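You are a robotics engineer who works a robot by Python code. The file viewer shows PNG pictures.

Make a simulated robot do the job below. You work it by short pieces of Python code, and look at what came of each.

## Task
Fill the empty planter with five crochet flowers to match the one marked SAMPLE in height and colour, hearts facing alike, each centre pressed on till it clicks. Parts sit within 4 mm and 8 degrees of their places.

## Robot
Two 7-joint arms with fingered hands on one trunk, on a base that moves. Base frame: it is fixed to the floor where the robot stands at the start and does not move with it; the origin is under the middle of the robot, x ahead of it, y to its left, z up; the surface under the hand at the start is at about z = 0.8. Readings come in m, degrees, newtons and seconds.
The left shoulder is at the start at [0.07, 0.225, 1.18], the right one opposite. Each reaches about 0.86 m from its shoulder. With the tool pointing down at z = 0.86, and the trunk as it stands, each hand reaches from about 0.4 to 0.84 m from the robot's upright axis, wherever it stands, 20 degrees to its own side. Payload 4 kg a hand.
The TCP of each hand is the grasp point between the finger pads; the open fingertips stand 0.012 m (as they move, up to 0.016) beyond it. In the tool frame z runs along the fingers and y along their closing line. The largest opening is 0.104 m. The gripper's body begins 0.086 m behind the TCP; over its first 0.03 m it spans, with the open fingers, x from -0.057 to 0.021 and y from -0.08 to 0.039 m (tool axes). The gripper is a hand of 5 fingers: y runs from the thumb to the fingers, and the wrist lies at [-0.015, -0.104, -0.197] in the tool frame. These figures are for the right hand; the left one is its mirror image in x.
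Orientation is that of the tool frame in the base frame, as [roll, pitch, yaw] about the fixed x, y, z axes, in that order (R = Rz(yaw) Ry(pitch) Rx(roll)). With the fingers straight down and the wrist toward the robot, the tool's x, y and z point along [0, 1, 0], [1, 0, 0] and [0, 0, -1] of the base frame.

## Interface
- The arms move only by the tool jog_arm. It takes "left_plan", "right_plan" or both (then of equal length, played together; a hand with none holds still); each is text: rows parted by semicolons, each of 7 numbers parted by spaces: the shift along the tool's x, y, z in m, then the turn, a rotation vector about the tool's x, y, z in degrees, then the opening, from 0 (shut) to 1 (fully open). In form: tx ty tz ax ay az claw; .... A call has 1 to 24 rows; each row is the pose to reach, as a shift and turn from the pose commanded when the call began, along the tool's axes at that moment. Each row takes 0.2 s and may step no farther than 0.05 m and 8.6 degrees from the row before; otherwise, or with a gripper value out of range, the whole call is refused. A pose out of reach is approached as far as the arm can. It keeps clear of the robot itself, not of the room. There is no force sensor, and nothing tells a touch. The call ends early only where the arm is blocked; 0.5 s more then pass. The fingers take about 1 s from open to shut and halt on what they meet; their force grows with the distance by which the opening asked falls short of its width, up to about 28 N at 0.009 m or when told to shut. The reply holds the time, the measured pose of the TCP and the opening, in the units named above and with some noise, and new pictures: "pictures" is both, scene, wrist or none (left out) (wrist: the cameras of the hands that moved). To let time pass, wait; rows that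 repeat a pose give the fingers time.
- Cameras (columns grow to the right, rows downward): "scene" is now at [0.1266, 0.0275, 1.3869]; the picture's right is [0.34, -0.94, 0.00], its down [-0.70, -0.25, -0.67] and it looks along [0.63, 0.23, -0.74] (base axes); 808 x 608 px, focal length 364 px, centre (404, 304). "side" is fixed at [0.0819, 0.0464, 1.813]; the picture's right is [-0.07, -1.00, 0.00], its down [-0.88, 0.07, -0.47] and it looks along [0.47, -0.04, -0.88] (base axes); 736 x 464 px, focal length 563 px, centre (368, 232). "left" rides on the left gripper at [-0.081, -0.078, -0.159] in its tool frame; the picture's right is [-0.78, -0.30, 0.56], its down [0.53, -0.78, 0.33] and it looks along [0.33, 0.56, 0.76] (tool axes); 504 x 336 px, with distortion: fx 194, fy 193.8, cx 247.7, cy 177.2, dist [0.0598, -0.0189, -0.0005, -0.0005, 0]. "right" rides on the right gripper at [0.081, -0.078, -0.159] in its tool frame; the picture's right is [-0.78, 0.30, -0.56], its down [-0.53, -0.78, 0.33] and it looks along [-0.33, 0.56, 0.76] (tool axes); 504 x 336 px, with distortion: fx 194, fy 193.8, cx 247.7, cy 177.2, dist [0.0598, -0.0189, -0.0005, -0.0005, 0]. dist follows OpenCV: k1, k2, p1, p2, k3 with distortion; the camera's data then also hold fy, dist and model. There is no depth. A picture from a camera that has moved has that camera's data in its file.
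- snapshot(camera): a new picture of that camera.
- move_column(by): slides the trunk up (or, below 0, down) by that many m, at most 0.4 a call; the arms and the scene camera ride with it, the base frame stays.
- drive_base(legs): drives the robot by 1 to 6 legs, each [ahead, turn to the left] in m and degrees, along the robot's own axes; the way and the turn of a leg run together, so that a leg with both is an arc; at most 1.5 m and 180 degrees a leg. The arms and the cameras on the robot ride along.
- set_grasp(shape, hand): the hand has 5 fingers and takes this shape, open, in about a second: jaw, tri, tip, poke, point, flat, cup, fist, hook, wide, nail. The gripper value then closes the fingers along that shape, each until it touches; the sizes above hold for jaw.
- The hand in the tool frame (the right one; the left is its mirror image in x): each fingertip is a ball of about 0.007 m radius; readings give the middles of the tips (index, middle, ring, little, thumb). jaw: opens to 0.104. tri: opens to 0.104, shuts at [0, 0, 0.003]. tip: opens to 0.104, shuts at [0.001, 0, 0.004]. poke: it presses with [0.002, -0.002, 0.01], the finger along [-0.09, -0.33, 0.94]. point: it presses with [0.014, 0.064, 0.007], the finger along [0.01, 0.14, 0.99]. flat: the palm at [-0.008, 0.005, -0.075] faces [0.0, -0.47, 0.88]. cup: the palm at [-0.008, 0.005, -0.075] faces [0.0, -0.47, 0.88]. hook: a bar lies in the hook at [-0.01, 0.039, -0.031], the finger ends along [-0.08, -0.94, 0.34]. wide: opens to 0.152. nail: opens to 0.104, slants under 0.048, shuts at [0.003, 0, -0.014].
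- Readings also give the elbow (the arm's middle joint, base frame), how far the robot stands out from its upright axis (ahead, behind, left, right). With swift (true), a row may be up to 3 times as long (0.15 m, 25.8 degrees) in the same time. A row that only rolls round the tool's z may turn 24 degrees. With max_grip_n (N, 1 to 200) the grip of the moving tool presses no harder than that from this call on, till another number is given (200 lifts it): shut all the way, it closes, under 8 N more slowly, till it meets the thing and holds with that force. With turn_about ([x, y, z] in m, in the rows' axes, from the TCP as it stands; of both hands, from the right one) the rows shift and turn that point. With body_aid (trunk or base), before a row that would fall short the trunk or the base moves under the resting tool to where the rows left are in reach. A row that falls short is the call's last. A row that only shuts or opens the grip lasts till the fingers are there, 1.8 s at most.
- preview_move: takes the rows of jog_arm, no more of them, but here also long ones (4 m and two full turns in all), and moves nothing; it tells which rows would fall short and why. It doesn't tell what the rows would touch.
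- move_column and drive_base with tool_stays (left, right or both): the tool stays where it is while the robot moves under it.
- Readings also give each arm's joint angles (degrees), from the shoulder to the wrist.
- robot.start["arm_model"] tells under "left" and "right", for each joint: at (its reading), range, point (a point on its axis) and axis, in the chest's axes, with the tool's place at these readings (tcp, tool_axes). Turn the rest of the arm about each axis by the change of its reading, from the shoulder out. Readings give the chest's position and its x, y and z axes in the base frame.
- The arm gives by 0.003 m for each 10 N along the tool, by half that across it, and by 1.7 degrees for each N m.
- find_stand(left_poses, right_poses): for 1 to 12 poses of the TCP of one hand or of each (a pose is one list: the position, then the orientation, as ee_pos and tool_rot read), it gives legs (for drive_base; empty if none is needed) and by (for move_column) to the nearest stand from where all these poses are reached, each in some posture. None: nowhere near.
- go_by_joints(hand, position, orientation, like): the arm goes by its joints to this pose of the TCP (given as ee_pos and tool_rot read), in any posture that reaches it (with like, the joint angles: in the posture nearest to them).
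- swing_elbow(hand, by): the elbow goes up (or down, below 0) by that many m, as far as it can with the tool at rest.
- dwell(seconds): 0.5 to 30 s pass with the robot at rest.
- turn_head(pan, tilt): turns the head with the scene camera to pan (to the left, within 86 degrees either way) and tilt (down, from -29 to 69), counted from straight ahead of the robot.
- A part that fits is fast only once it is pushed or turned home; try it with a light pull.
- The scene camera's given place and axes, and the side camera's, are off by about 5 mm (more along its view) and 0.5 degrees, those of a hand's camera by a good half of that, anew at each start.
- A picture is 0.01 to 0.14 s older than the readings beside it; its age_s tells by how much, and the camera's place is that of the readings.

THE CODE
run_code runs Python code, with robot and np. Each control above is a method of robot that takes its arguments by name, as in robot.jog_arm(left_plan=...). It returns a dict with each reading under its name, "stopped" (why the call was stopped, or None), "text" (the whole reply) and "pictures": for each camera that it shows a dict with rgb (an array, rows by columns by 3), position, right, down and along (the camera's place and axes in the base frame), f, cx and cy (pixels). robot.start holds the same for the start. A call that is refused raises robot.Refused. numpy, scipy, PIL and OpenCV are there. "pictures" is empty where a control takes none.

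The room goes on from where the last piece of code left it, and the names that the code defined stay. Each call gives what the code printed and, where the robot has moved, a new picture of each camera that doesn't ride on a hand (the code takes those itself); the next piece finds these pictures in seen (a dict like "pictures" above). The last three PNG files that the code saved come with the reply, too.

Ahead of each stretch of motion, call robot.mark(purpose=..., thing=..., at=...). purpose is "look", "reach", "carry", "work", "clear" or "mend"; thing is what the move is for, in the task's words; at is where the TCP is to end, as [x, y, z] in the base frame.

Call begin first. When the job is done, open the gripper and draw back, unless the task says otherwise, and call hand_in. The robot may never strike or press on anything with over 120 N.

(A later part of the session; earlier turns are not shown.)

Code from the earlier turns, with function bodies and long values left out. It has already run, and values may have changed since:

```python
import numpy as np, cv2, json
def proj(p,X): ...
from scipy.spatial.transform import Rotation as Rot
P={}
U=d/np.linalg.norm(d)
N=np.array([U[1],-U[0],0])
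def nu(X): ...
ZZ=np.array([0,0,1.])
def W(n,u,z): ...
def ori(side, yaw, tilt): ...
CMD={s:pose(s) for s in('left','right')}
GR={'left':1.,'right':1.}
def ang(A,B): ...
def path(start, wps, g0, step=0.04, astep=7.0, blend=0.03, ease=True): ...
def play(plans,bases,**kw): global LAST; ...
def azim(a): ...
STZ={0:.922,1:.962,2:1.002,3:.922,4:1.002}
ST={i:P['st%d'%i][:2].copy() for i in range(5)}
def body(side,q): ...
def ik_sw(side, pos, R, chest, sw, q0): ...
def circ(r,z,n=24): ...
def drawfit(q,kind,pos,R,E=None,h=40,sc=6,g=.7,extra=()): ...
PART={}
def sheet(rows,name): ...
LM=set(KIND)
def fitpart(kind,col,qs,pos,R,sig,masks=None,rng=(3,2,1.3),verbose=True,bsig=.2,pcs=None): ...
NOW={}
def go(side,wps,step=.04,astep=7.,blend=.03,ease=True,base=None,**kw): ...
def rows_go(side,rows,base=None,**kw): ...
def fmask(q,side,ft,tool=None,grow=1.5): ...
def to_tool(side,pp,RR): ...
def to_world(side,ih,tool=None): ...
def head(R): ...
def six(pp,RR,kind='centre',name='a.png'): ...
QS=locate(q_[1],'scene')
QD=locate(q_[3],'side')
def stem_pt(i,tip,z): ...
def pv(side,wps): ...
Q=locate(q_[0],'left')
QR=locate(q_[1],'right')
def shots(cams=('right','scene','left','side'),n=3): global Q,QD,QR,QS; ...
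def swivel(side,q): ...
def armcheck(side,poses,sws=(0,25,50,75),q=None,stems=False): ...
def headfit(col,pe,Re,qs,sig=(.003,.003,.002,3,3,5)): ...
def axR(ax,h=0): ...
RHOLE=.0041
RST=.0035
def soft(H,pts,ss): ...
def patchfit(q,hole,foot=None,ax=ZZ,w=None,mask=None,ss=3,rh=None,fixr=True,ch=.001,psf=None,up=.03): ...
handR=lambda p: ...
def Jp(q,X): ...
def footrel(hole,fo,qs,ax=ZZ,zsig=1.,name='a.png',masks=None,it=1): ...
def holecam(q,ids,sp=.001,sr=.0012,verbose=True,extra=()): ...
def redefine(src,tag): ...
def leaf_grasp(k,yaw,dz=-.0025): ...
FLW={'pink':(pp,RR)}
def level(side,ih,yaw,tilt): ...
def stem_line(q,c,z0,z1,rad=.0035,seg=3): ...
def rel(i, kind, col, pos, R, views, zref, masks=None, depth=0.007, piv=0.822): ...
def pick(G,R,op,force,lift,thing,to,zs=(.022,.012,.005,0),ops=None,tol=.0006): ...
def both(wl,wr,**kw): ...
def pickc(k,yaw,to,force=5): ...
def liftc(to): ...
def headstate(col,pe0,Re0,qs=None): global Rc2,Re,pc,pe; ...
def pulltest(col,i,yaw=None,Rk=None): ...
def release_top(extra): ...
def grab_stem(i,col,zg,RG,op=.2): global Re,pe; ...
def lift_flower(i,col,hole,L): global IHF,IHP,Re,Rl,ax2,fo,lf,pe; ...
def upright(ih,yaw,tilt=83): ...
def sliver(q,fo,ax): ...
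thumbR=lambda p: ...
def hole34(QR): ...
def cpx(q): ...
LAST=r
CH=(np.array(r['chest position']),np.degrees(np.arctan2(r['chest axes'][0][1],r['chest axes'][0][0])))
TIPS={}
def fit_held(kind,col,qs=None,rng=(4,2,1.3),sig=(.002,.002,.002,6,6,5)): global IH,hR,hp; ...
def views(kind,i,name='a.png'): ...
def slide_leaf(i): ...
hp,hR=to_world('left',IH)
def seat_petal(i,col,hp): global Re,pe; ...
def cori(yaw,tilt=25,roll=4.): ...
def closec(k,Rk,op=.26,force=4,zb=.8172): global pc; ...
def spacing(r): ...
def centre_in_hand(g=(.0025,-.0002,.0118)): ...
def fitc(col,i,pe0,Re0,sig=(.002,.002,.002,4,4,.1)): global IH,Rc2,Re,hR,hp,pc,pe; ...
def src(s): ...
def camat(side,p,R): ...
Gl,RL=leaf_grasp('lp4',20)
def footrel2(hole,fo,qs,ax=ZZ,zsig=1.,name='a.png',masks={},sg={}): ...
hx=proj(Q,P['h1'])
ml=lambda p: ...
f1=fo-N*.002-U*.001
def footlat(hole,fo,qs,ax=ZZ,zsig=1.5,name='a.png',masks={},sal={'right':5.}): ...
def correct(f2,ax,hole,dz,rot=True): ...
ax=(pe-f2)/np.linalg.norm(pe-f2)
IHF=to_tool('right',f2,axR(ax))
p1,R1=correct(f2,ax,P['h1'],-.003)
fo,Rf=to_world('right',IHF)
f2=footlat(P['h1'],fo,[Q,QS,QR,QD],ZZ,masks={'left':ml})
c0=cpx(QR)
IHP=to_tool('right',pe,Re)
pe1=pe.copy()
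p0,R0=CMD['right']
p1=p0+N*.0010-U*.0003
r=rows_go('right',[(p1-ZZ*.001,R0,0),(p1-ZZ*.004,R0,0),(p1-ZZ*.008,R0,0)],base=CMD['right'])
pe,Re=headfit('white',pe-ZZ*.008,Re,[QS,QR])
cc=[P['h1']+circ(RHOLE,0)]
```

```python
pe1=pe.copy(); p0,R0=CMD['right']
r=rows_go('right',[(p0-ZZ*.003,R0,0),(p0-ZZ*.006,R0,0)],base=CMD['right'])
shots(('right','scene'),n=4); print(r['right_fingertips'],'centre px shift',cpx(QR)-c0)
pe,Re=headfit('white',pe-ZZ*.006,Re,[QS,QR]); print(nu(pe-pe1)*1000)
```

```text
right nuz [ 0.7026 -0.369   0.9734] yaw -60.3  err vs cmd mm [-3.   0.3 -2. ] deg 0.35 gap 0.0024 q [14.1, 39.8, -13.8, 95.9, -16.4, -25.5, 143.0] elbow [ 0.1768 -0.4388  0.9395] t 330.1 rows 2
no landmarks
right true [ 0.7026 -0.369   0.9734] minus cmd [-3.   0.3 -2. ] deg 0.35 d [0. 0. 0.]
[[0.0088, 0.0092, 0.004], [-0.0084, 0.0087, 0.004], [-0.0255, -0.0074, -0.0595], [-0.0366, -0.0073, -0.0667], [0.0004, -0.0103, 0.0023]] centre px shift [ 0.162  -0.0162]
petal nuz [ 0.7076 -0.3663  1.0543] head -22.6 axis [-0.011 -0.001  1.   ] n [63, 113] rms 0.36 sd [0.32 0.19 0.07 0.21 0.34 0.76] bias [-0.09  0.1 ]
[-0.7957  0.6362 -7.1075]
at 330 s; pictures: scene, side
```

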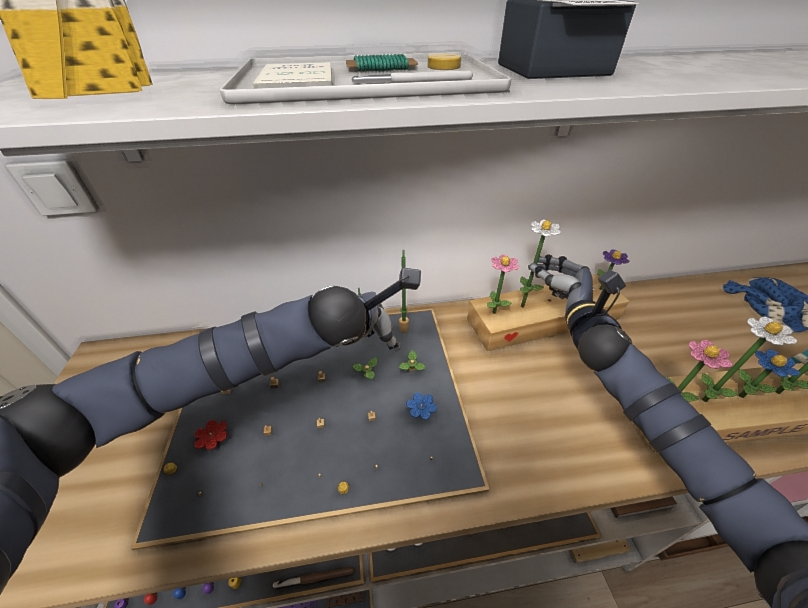

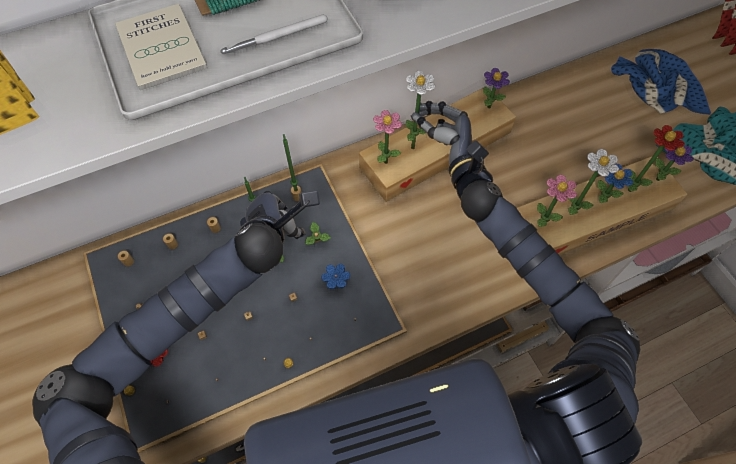

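```python
pe1=pe.copy(); p0,R0=CMD['right']; d=N*.001-U*.0004
r=rows_go('right',[(p0+d*k-ZZ*.029*k,R0,0) for k in(.2,.5,.78,.93,1)],base=CMD['right'])
shots(('right','scene'),n=4); print(r['right_fingertips'],'centre px shift',cpx(QR)-c0)
pe,Re=headfit('white',pe-ZZ*.027,Re,[QS,QR]); print(nu(pe-pe1)*1000)
```

```text
right nuz [ 0.7039 -0.3688  0.9464] yaw -60.3  err vs cmd mm [-2.7  0.8 -0.1] deg 0.46 gap 0.0024 q [12.6, 35.6, -11.5, 92.1, -20.4, -21.1, 142.8] elbow [ 0.1753 -0.4208  0.9268] t 331.5 rows 5
no landmarks
right true [ 0.7039 -0.3688  0.9464] minus cmd [-2.7  0.8 -0.1] deg 0.46 d [0. 0. 0.]
[[0.0088, 0.0092, 0.004], [-0.0084, 0.0087, 0.004], [-0.0255, -0.0074, -0.0595], [-0.0366, -0.0073, -0.0667], [0.0004, -0.0103, 0.0023]] centre px shift [-1.1201 -0.7586]
petal nuz [ 0.7082 -0.3657  1.0285] head -22.1 axis [-0.001 -0.003  1.   ] n [60, 113] rms 0.37 sd [0.33 0.18 0.06 0.2  0.33 0.79] bias [-0.11  0.1 ]
[  0.6673   0.5126 -25.7305]
at 331 s; pictures: scene, side
```

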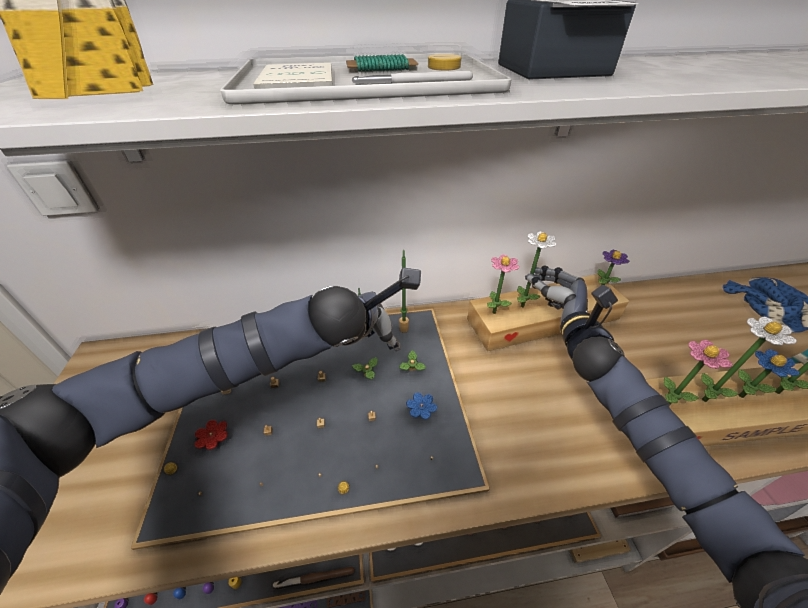

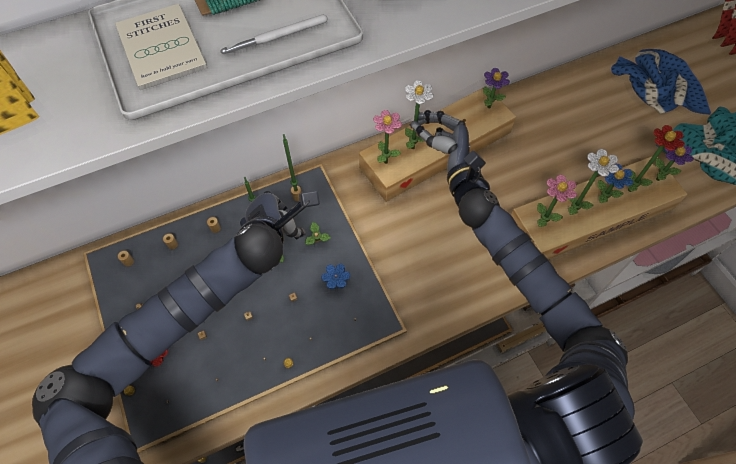

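```python
print(LAST['left_fingertips']); print(robot.start['arm_model']['left']['range'])
for yaw in(40,50,60):
    R=ori('left',yaw,25); 
    for z in(1.035,.875):
        T=np.r_[ST[4],z]+azim(yaw+90)*.0105
        t3=R.T@(TIPS[3]-T); t3b=R.T@(TIPS[3]-ZZ*.04-T)
        qq,e=ik_sw('left',T,R,CH,swivel('left',np.array(LAST['left_joint angles'])),np.array(LAST['left_joint angles'])); b=body('left',qq)
        print(yaw,z,'st3 tip in tool',t3.round(3),t3b.round(3),'q',qq.round(),'e %.1f'%e,'wrist',b['wrist'].round(3),'cam',b['cam'].round(3),'elbow',b['elbow'].round(3))
    print(pv('left',[(Gl+ZZ*.03,RL,.3),(np.r_[ST[4],1.035],R,0),(np.r_[ST[4],.875],R,0)]))
for w,y in((W(.604,-.24,.98),-35),(W(.60,-.28,.98),-35),(W(.60,-.28,.98),-45)):
    armcheck('right',[(w,ori('right',y,78))],sws=(30,50,65))
```

```text
[[-0.0005, 0.0233, 0.004], [0.0086, -0.0039, -0.0472], [0.0249, -0.007, -0.0564], [0.0369, -0.0082, -0.0606], [-0.0001, -0.025, 0.0032]]
[[-66.0, 170.0], [-23.0, 147.0], [-147.0, 147.0], [2.0, 144.0], [-164.0, 164.0], [-115.0, 115.0], [-172.0, 172.0]]
40 1.035 st3 tip in tool [0.093 0.058 0.062] [0.11  0.058 0.098] q [ 83.  -5. -73.  61.  34. -87. 108.] e 0.0 wrist [ 0.581 -0.092  1.207] cam [ 0.668 -0.154  1.213] elbow [0.426 0.171 1.151]
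40 0.875 st3 tip in tool [ 0.026  0.058 -0.083] [ 0.043  0.058 -0.047] q [ 70.  -6. -82.  54.  25. -74. 116.] e 0.0 wrist [ 0.581 -0.092  1.047] cam [ 0.668 -0.154  1.053] elbow [0.407 0.164 1.075]
every row is in reach
50 1.035 st3 tip in tool [0.083 0.069 0.067] [0.1   0.069 0.103] q [ 84. -10. -74.  55.  32. -93. 115.] e 0.0 wrist [ 0.581 -0.118  1.207] cam [ 0.677 -0.164  1.213] elbow [0.421 0.143 1.156]
50 0.875 st3 tip in tool [ 0.016  0.069 -0.078] [ 0.033  0.069 -0.042] q [ 70. -11. -82.  47.  24. -79. 123.] e 0.0 wrist [ 0.581 -0.118  1.047] cam [ 0.677 -0.164  1.053] elbow [0.402 0.134 1.08 ]
every row is in reach
60 1.035 st3 tip in tool [0.072 0.078 0.072] [0.089 0.078 0.108] q [ 85. -16. -74.  45.  30. -97. 121.] e 0.0 wrist [ 0.585 -0.144  1.207] cam [ 0.687 -0.173  1.213] elbow [0.412 0.11  1.164]
60 0.875 st3 tip in tool [ 0.004  0.078 -0.073] [ 0.021  0.078 -0.037] q [ 71. -18. -82.  36.  25. -82. 129.] e 0.0 wrist [ 0.585 -0.144  1.047] cam [ 0.687 -0.173  1.053] elbow [0.392 0.096 1.089]
left hand would fall short: row 3 (row 3: the arm would meet the robot's body; short by 0.018 m and 0.0 degrees; the last pose is in reach with the trunk moved by -0.05 m; with body_aid the robot looks for a place from which the r
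[ 0.604 -0.24   0.98 ] sw30 q2 26 q7 70 bench 0.108 sample 0.095 | sw50 q2 43 q7 98 bench 0.118 sample 0.092 | sw65 q2 54 q7 130 bench 0.124 sample 0.086
[ 0.6  -0.28  0.98] sw30 q2 27 q7 60 bench 0.111 sample 0.057 | sw50 q2 43 q7 81 bench 0.126 sample 0.057 | sw65 q2 55 q7 112 bench 0.126 sample 0.057
[ 0.6  -0.28  0.98] sw30 q2 26 q7 84 bench 0.115 sample 0.096 | sw50 q2 42 q7 115 bench 0.126 sample 0.096 | sw65 q2 55 q7 143 bench 0.126 sample 0.091
at 331 s; pictures: scene, side
```

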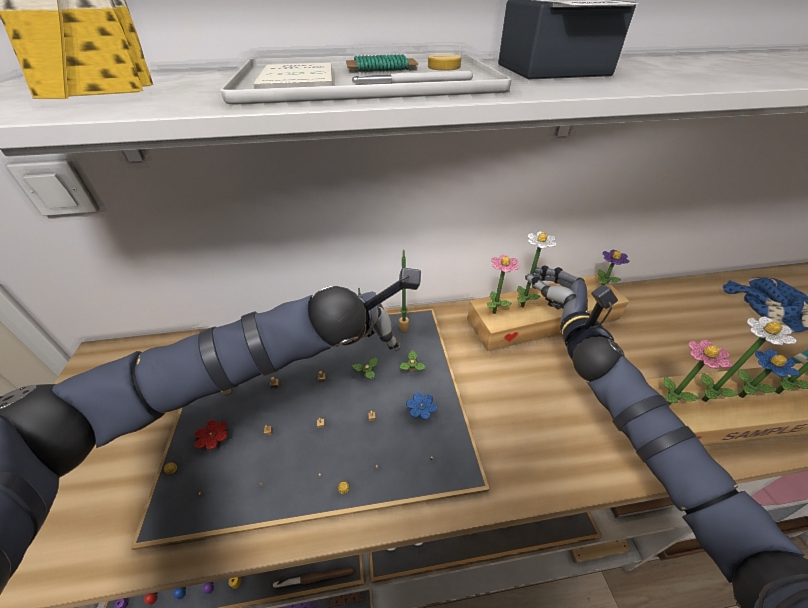

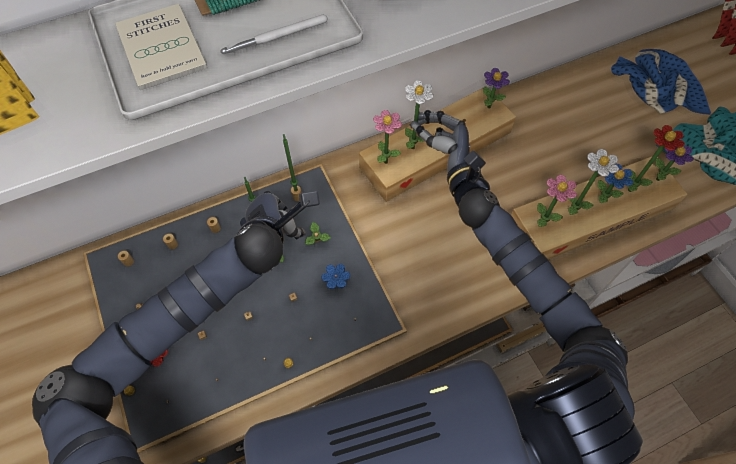

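```python
p0,R0=CMD['right']; WAIT=(W(.60,-.275,.98),ori('right',-38,78))
robot.mark(purpose='clear',thing='white flower',at=WAIT[0].tolist())
r=rows_go('right',[(p0,R0,.2),(p0-R0[:,2]*.012,R0,.2),(p0-R0[:,2]*.035,R0,.2)],base=CMD['right'])
p1=CMD['right'][0]
rr=path((p1,R0),[(p1-R0[:,2]*.02+ZZ*.002,R0,.2),(W(.608,-.37,.962),ori('right',-55,82),.22),(WAIT[0],WAIT[1],.25)],.2,.03,5.,.035)
rl=path(NOW['left'],[(Gl+ZZ*.028,RL,.32)],GR['left'],.015,4.)
robot.mark(purpose='reach',thing='leaves',at=Gl.tolist())
r=play({'left':rl,'right':rr},{'left':NOW['left'],'right':CMD['right']})
shots(n=3); print('swivel',swivel('right',np.array(LAST['right_joint angles'])))
FLW['white']=headfit('white',pe,Re,[QS,QD])
ft=np.array(LAST['left_fingertips'])
lp,lR,E=fitpart('leaf','green',[Q,QR],*PART['lp4'],[.002,.002,.001,2,2,5],masks=[fmask(Q,'left',ft),None]); print(nu(PART['lp4'][0]),head(PART['lp4'][1]))
sheet([[Q['rgb'],QR['rgb']],[drawfit(Q,'leaf',lp,lR,h=45,sc=6),drawfit(QR,'leaf',lp,lR,h=30,sc=8)]],'a.png')
```

```text
right nuz [ 0.6728 -0.3865  0.948 ] yaw -60.2  err vs cmd mm [-3.6  0.5 -2.2] deg 0.23 gap 0.0185 q [6.4, 39.6, -8.5, 97.3, -19.8, -21.3, 145.3] elbow [ 0.1443 -0.4409  0.9322] t 333.6 rows 3
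left nuz [ 0.6161 -0.0962  0.8537] yaw 20.3  err vs cmd mm [0.7 0.3 0.9] deg 0.44 gap 0.0336 q [61.4, 9.9, -82.1, 87.3, 21.1, -74.7, 109.8] elbow [0.3906 0.2557 1.0305] t 335.6 rows 8
right nuz [ 0.5982 -0.2745  0.9777] yaw -38.3  err vs cmd mm [-1.8  0.5 -2.3] deg 0.35 gap 0.0224 q [2.7, 59.3, -19.4, 116.0, -4.2, -20.0, 144.0] elbow [ 0.1254 -0.5141  1.012 ] t 335.6 rows 8
right true [ 0.5995 -0.2746  0.9775] minus cmd [-0.5  0.4 -2.5] deg 0.34 d [-0.  -0.5  1.2]
left true [ 0.6155 -0.0968  0.8523] minus cmd [-0.  -0.3 -0.5] deg 0.47 d [0.7 1.2 0.7]
swivel 71.06661224776305
petal nuz [ 0.7078 -0.3655  1.0291] head -21.0 axis [-0.009  0.001  1.   ] n [59, 66] rms 0.24 sd [0.55 0.19 0.45 0.56 0.64 0.61] bias [-0.18 -0.28]
leaf nuz [ 0.6195 -0.1072  0.8256] head -10.0 axis [-0.015 -0.005  1.   ] n [110, 59] rms 0.22 sd [0.12 0.12 0.28 0.69 0.68 0.24] bias [-0.25 -0.07]
[ 0.6194 -0.1073  0.8255] -9.940893767644349
at 336 s; pictures: scene, side, a.png
```

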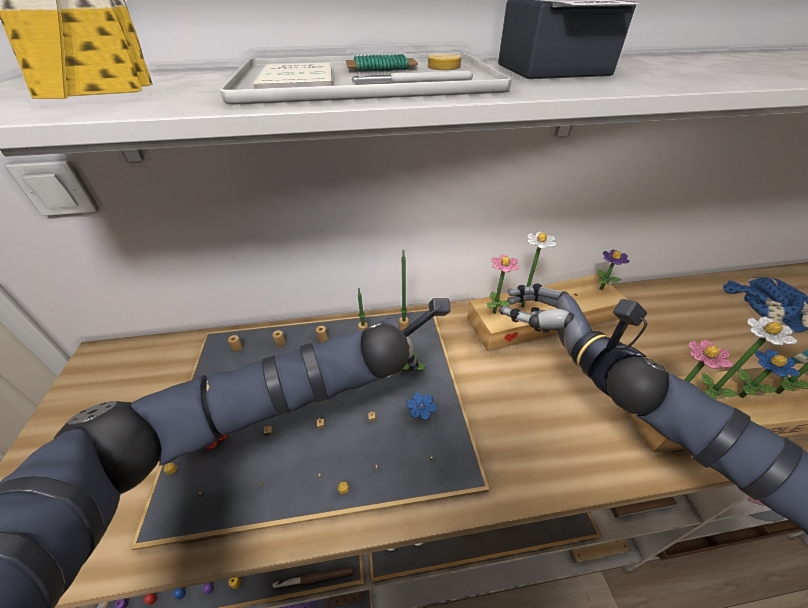

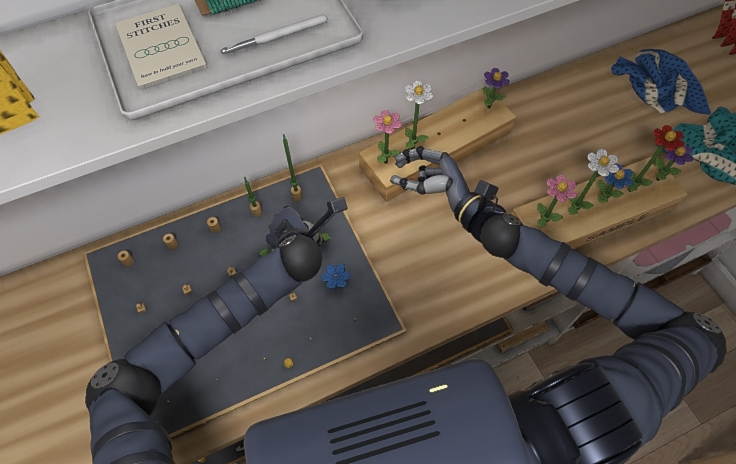

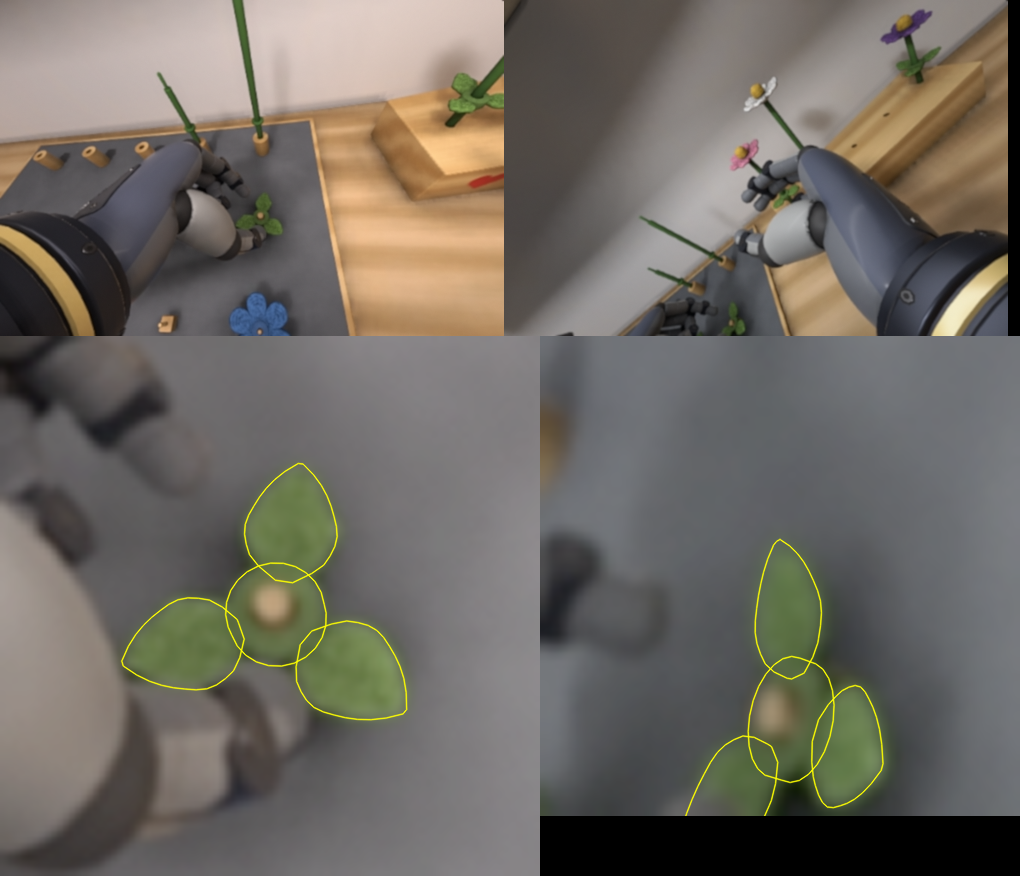

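```python
r=pick(Gl,RL,.32,6,.028,'leaves',np.r_[ST[4],.875],zs=(.018,.009,.003,0))
LM.discard('lp4')
if r:
    shots(('left','right'),n=3); IH=to_tool('left',PART['lp4'][0]+ZZ*.028,PART['lp4'][1]); E=fit_held('leaf','green',[Q]); print(spacing(LAST))
    sheet([[drawfit(Q,'leaf',hp,hR,h=45,sc=6),drawfit(QR,'leaf',hp,hR,h=30,sc=9)]],'a.png')
```

```text
left nuz [ 0.6158 -0.0972  0.8265] yaw 19.7  err vs cmd mm [ 0.3 -0.7  1.7] deg 0.52 gap 0.0336 q [60.0, 9.6, -84.5, 84.8, 18.9, -71.4, 111.0] elbow [0.3866 0.2533 1.0196] t 336.7 rows 4
left true [ 0.6158 -0.0965  0.8253] minus cmd [0.4 0.1 0.5] deg 0.48 d [-0.5  0.6  1.2]
off mm [-0.39 -0.09 -0.51]
left nuz [ 0.6153 -0.0939  0.8269] yaw 20.3  err vs cmd mm [-0.2  2.7  2.1] deg 0.52 gap 0.006 q [59.9, 9.6, -84.2, 84.9, 19.3, -71.8, 111.3] elbow [0.3882 0.2543 1.0201] t 338.6 rows 2
[-0.0009, 0.0102, 0.0036] [-0.0004, -0.012, 0.0028]
left nuz [ 0.6161 -0.0972  0.8529] yaw 20.2  err vs cmd mm [ 0.6 -0.6  0.1] deg 0.37 gap 0.0054 q [61.6, 10.0, -82.2, 87.5, 21.3, -74.8, 109.8] elbow [0.39   0.2544 1.0319] t 339.9 rows 4
left true [ 0.6148 -0.0971  0.8531] minus cmd [-0.7 -0.6  0.3] deg 0.40 d [-0.1  0.9 -0.8]
right true [ 0.5996 -0.2745  0.9778] minus cmd [-0.4  0.5 -2.2] deg 0.34 d [-0.  -1.2  0.9]
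leaf nuz [ 0.6192 -0.1097  0.8523] head -11.7 axis [-0.006  0.026  1.   ] n [110] rms 0.22 sd [0.44 0.28 1.2  1.14 0.75 0.27] bias [-0.16]
in hand [-0.0117 -0.0002  0.0063]
22.4
at 340 s; pictures: scene, side, a.png
```

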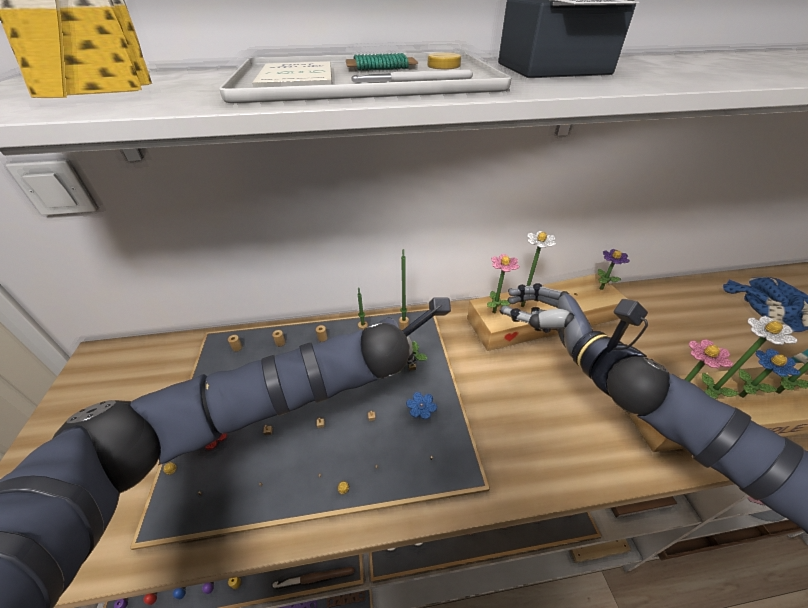

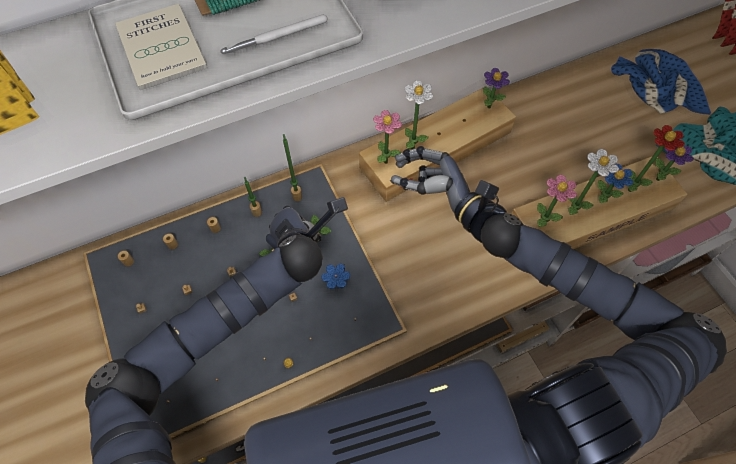

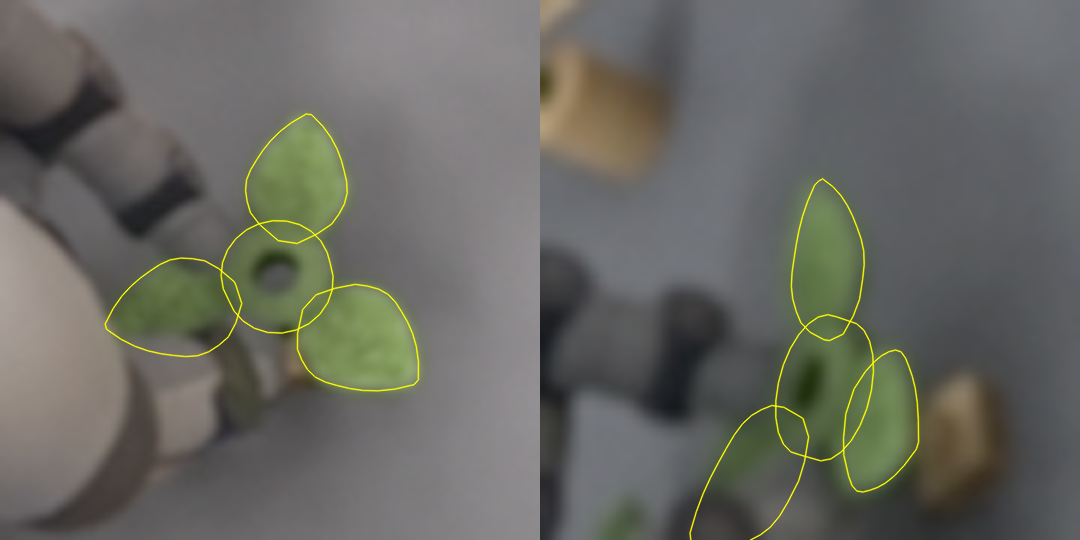

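```python
E=fit_held('leaf','green',[Q,QR])
RH=level('left',IH,52,25); tgt=TIPS[4]+ZZ*.014; H=tgt-RH@IH[0]; print(nu(H))
wl=[(W(.66,-.10,H[2]+.002),level('left',IH,45,25),0),(H,RH,0)]; print(pv('left',wl))
r=go('left',wl,step=.035,blend=.03)
shots(n=4); E=fit_held('leaf','green'); views('leaf',4)
off=rel(4,'leaf','green',hp,hR,[(Q,.94,.985),(QS,.96,.998),(QR,.96,.998)],STZ[4]); print(nu(hp-TIPS[4])*1000)
```

```text
leaf nuz [ 0.6185 -0.1098  0.8542] head -11.8 axis [-0.004  0.034  0.999] n [113, 59] rms 0.23 sd [0.12 0.11 0.24 0.59 0.55 0.22] bias [-0.26 -0.07]
in hand [-0.0124 -0.0009  0.0046]
[ 0.7202 -0.0984  1.0328]
every row is in reach
left nuz [ 0.7202 -0.0969  1.0338] yaw 52.1  err vs cmd mm [-0.1  1.5  1. ] deg 0.24 gap 0.0056 q [89.4, -10.0, -83.5, 52.0, 42.4, -91.3, 119.8] elbow [0.422  0.1391 1.1846] t 342.2 rows 9
right true [ 0.5999 -0.2744  0.9771] minus cmd [-0.1  0.6 -2.9] deg 0.33 d [ 0.2 -0.7  1.5]
left true [ 0.7205 -0.0988  1.0331] minus cmd [ 0.3 -0.4  0.2] deg 0.25 d [ 1.8  0.9 -0.1]
leaf nuz [ 0.7313 -0.1071  1.032 ] head 20.9 axis [0.027 0.026 0.999] n [89, 7, 24] rms 0.22 sd [0.1  0.15 0.28 0.53 0.88 0.25] bias [-0.04  0.12  0.37]
in hand [-0.0121  0.0002  0.0063]
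left az 52 part 0.96 stem -0.36 [ 0.39  0.8  -2.07] n 103
scene az -8 part -0.01 stem 0.01 [ 0.13 -0.08 -0.03] n 33
right az 40 part 0.65 stem -0.00 [-0.03  0.01  0.01] n 29
part - stem mm [ 1.38 -0.12] stem lean [-0.34 -0.01] sd [0.27 0.23]
[ 1.2752  0.1963 12.5479]
at 342 s; pictures: scene, side, a.png
```

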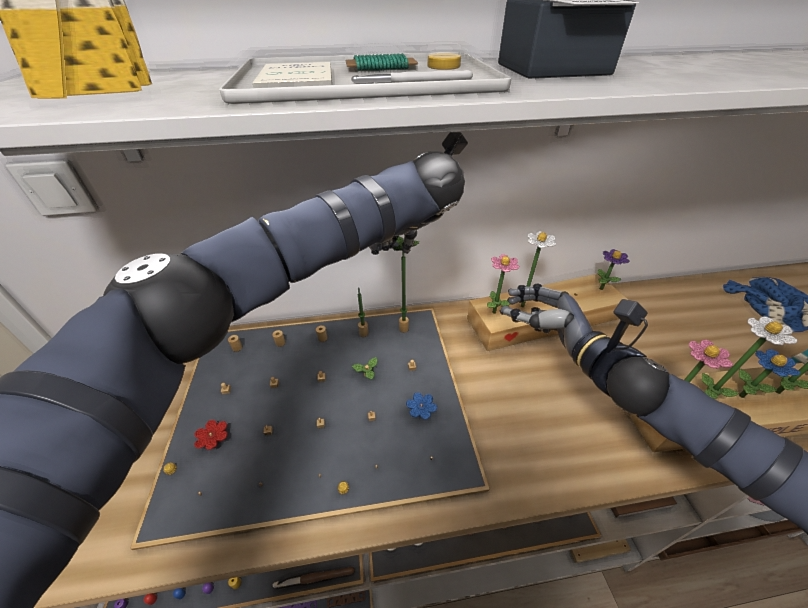

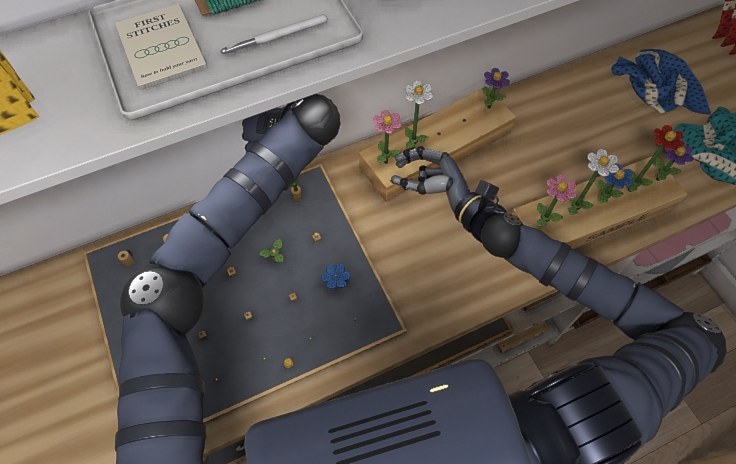

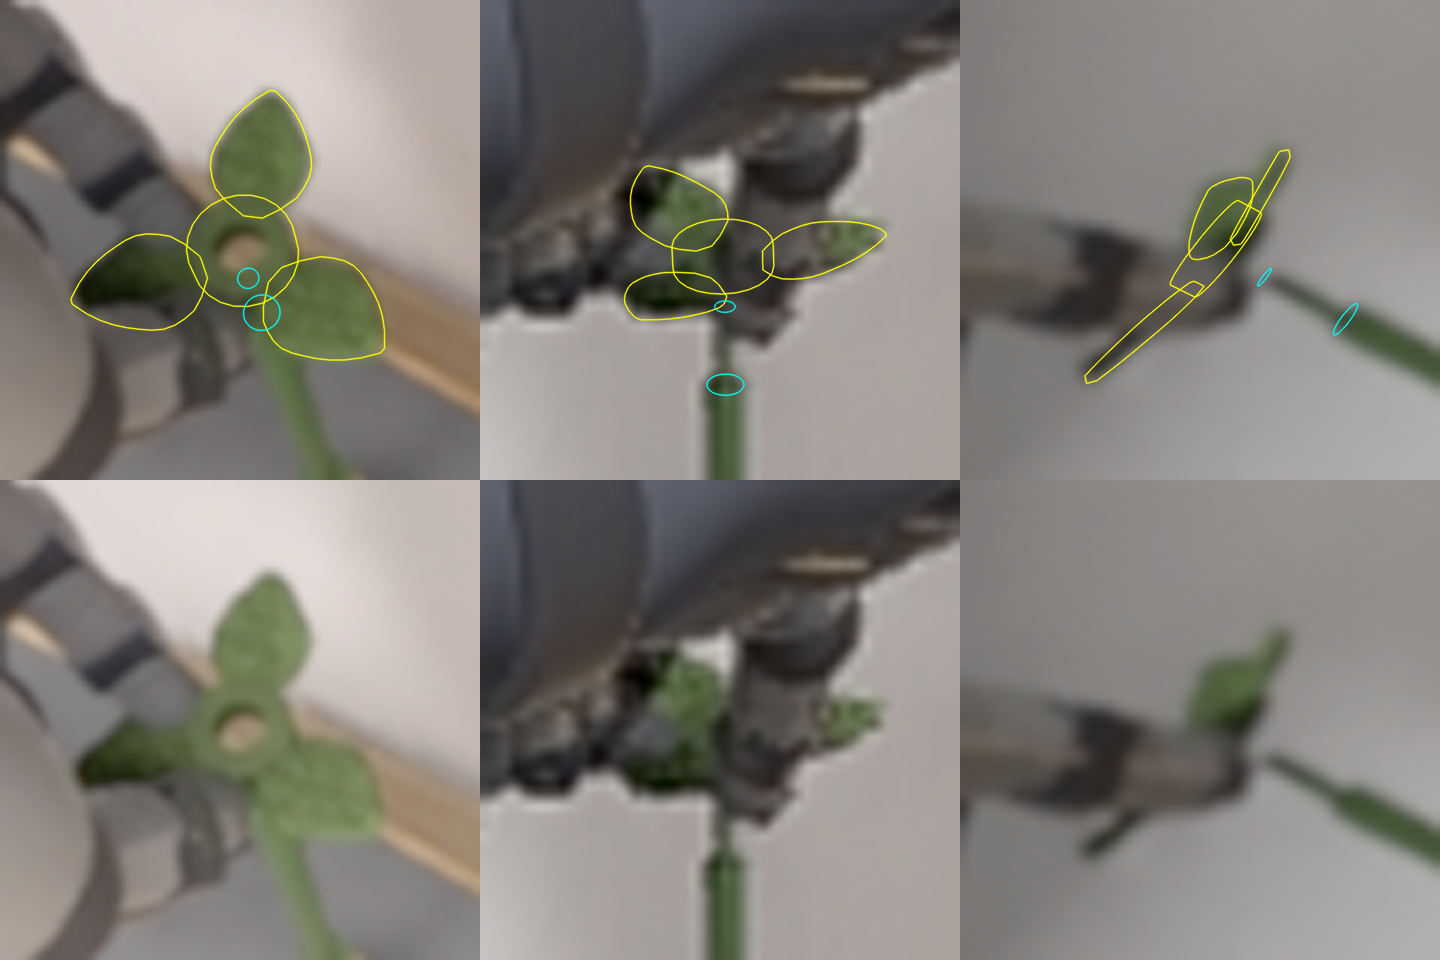

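```python
def shiftL(target,k=1.,dzs=(.35,.7,1),rot=True):
    # bring the held part's origin (hp) to target, levelling it by k
    p0,R0=CMD['left']; r_=np.cross(hR[:,2],ZZ)*k if rot else np.zeros(3); D=Rot.from_rotvec(r_).as_matrix(); tp=NOW['left'][0]
    d=target+D@(tp-hp)-tp; rows=[(p0+np.r_[d[:2],d[2]*s],D@R0,0) for s in dzs]
    return rows_go('left',rows,base=CMD['left'])
tgt=np.r_[TIPS[4][:2],STZ[4]+.0105]
r=shiftL(tgt,.7,(.15,.5,.85,1))
shots(n=4); E=fit_held('leaf','green'); views('leaf',4)
off=rel(4,'leaf','green',hp,hR,[(Q,.93,.965),(QS,.95,.985),(QR,.96,.995)],STZ[4]); print(nu(hp-TIPS[4])*1000)
```

```text
left nuz [ 0.7203 -0.0978  1.0146] yaw 52.2  err vs cmd mm [1.3 0.8 1.4] deg 0.30 gap 0.0056 q [87.5, -10.2, -85.0, 52.7, 40.2, -90.7, 121.3] elbow [0.4203 0.1411 1.1716] t 343.3 rows 4
right true [ 0.5999 -0.2744  0.9772] minus cmd [-0.1  0.6 -2.8] deg 0.34 d [ 0.2 -0.7  1.4]
left true [ 0.7202 -0.0994  1.0137] minus cmd [ 1.2 -0.8  0.5] deg 0.29 d [ 1.4  1.2 -0. ]
leaf nuz [ 0.7308 -0.1079  1.0123] head 21.1 axis [-0.019  0.004  1.   ] n [92, 1, 28] rms 0.22 sd [0.1  0.16 0.25 0.56 0.76 0.25] bias [ 0.08 -0.01  0.19]
in hand [-0.012  -0.0002  0.0066]
left az 53 part 1.16 stem 0.04 [ 0.72  0.74 -1.38] n 103
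scene az -8 part 1.19 stem 0.10 [ 0.16  0.1  -0.  ] n 28
right az 40 part 0.61 stem 0.02 [-0.02  0.06  0.02] n 33
part - stem mm [ 0.4  -1.03] stem lean [-0.03 -0.09] sd [0.27 0.23]
[ 0.7281 -0.6487 -7.1692]
at 343 s; pictures: scene, side, a.png
```

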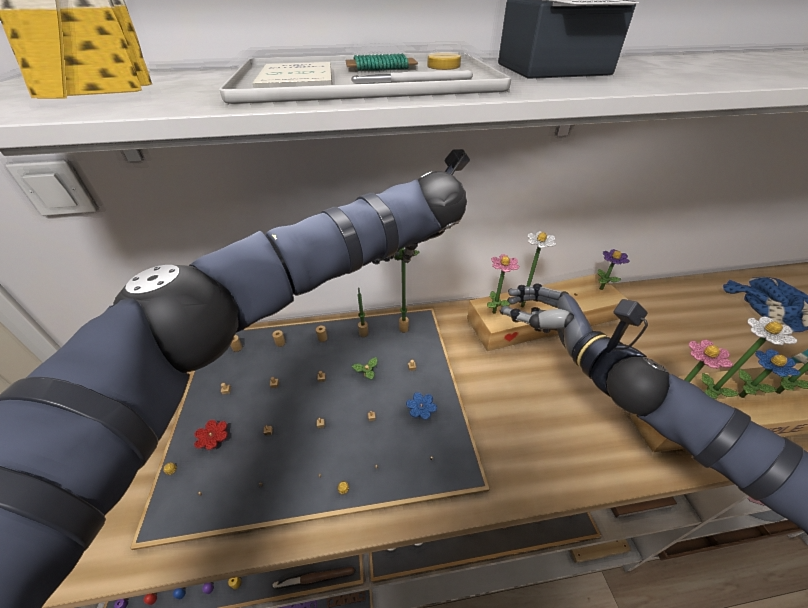

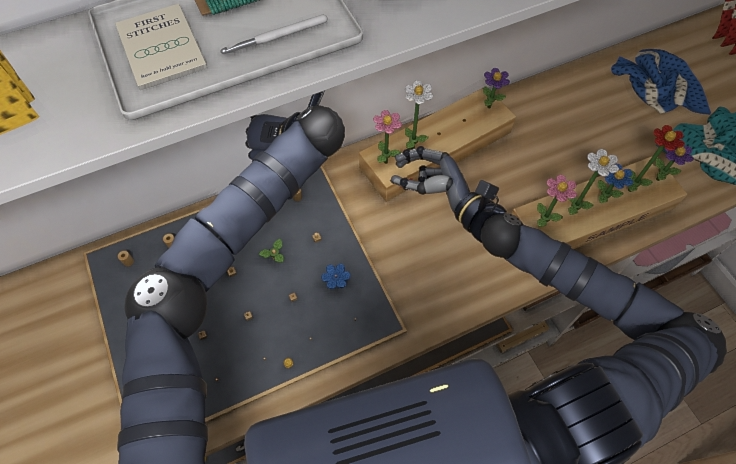

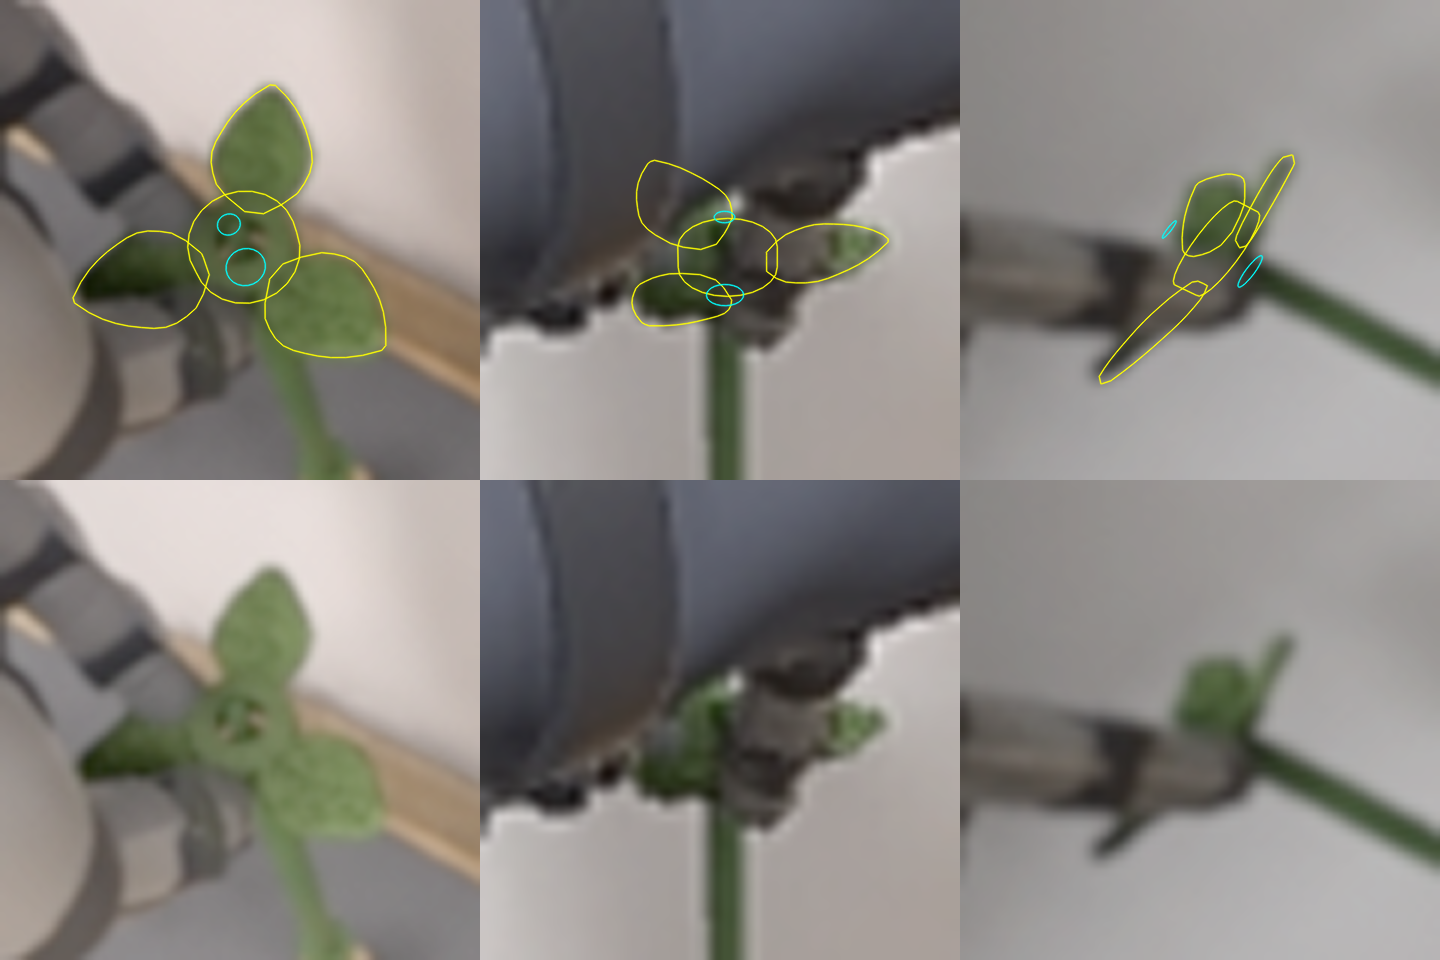

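```python
def zoom(q,X,h=14,sc=24,extra=(),st=True):
    a=drawfit(q,None,X,None,h=h,sc=sc,g=.8).astype(float); lo,hi=np.percentile(a,1),np.percentile(a,99.5); a=((a-lo)/(hi-lo)*255).clip(0,255).astype(np.uint8)
    b=a.copy(); c=proj(q,X).round().astype(int); o=c-h; T=lambda u:(((u-o+.5)*sc-.5)*16).astype(np.int32)
    for Y in extra: cv2.polylines(b,[T(np.atleast_2d(proj(q,Y)))],True,(0,255,255),1,cv2.LINE_AA,4)
    return [a,b]
shots(('left',),n=10)
sheet([zoom(Q,hp,extra=[hp+circ(.0041,0),hp+circ(.0041,-.008),TIPS[4]+circ(.0018,0),TIPS[4]+circ(.0035,-.0175)])],'a.png'); print(Jp(Q,hp))
```

```text
left true [ 0.7201 -0.0995  1.0136] minus cmd [ 1.2 -0.9  0.4] deg 0.29 d [ 1.4  1.2 -0. ]
[[ 0.5247 -0.8186 -0.1585]
 [-0.7922 -0.4422 -0.4106]]
at 343 s; pictures: a.png
```

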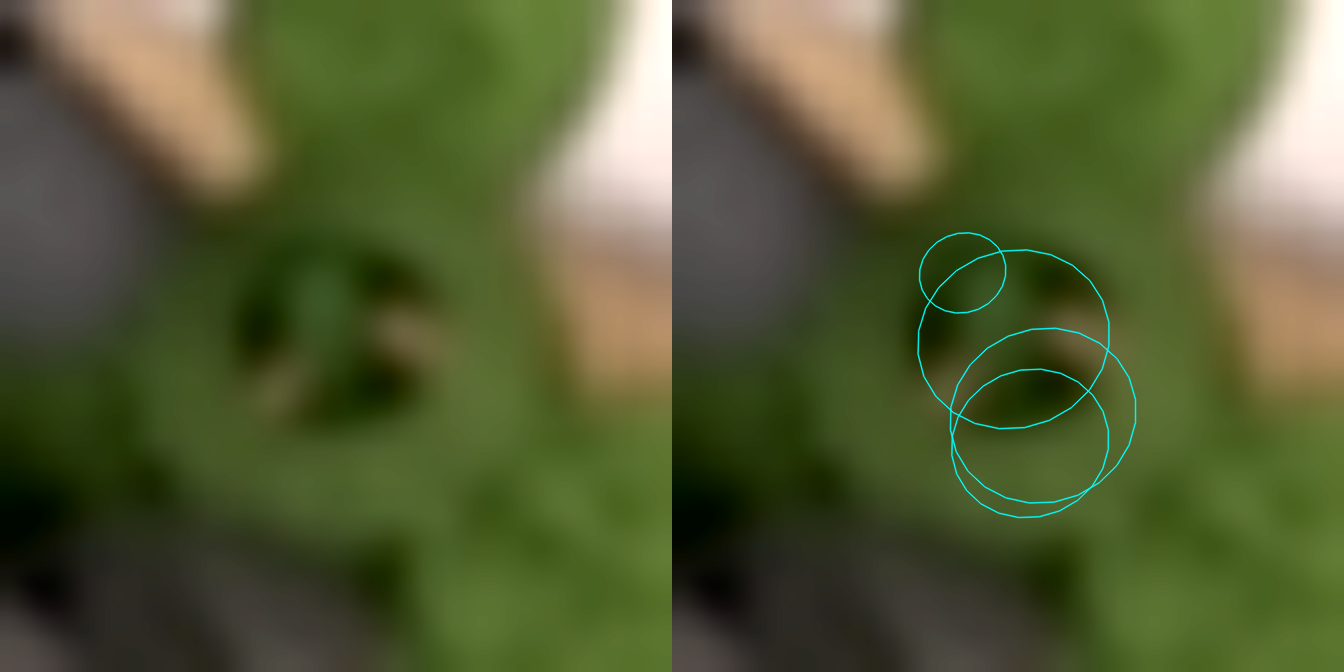

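```python
IH0=IH; p0,R0=CMD['left']; d=-N*.0005+U*.0003
r=rows_go('left',[(p0+d-ZZ*.002,R0,0),(p0+d-ZZ*.0065,R0,0)],base=CMD['left'])
shots(n=3); E=fit_held('leaf','green',[Q,QR]); views('leaf',4); print('slip mm',(IH[0]-IH0[0])*1000,'deg',ang(IH[1],IH0[1]),nu(hp-TIPS[4])*1000,spacing(LAST))
```

```text
left nuz [ 0.7188 -0.0981  1.0082] yaw 52.0  err vs cmd mm [0.3 0.2 1.5] deg 0.23 gap 0.0056 q [86.8, -10.1, -85.3, 53.0, 39.8, -90.6, 121.8] elbow [0.4209 0.1397 1.1686] t 344.2 rows 2
right true [ 0.5999 -0.2744  0.977 ] minus cmd [-0.1  0.6 -3. ] deg 0.33 d [ 0.2 -0.7  1.4]
left true [ 0.7187 -0.0997  1.0076] minus cmd [ 0.2 -1.3  0.9] deg 0.22 d [ 1.3  1.  -0.2]
leaf nuz [ 0.7294 -0.1081  1.0061] head 21.2 axis [-0.038  0.013  0.999] n [96, 27] rms 0.19 sd [0.1  0.17 0.28 0.58 0.84 0.26] bias [0.12 0.14]
in hand [-0.012  -0.0001  0.0068]
slip mm [0.0058 0.1464 0.2163] deg 1.167872312837119 [ -0.6296  -0.8402 -13.4399] 21.1
at 344 s; pictures: scene, side, a.png
```

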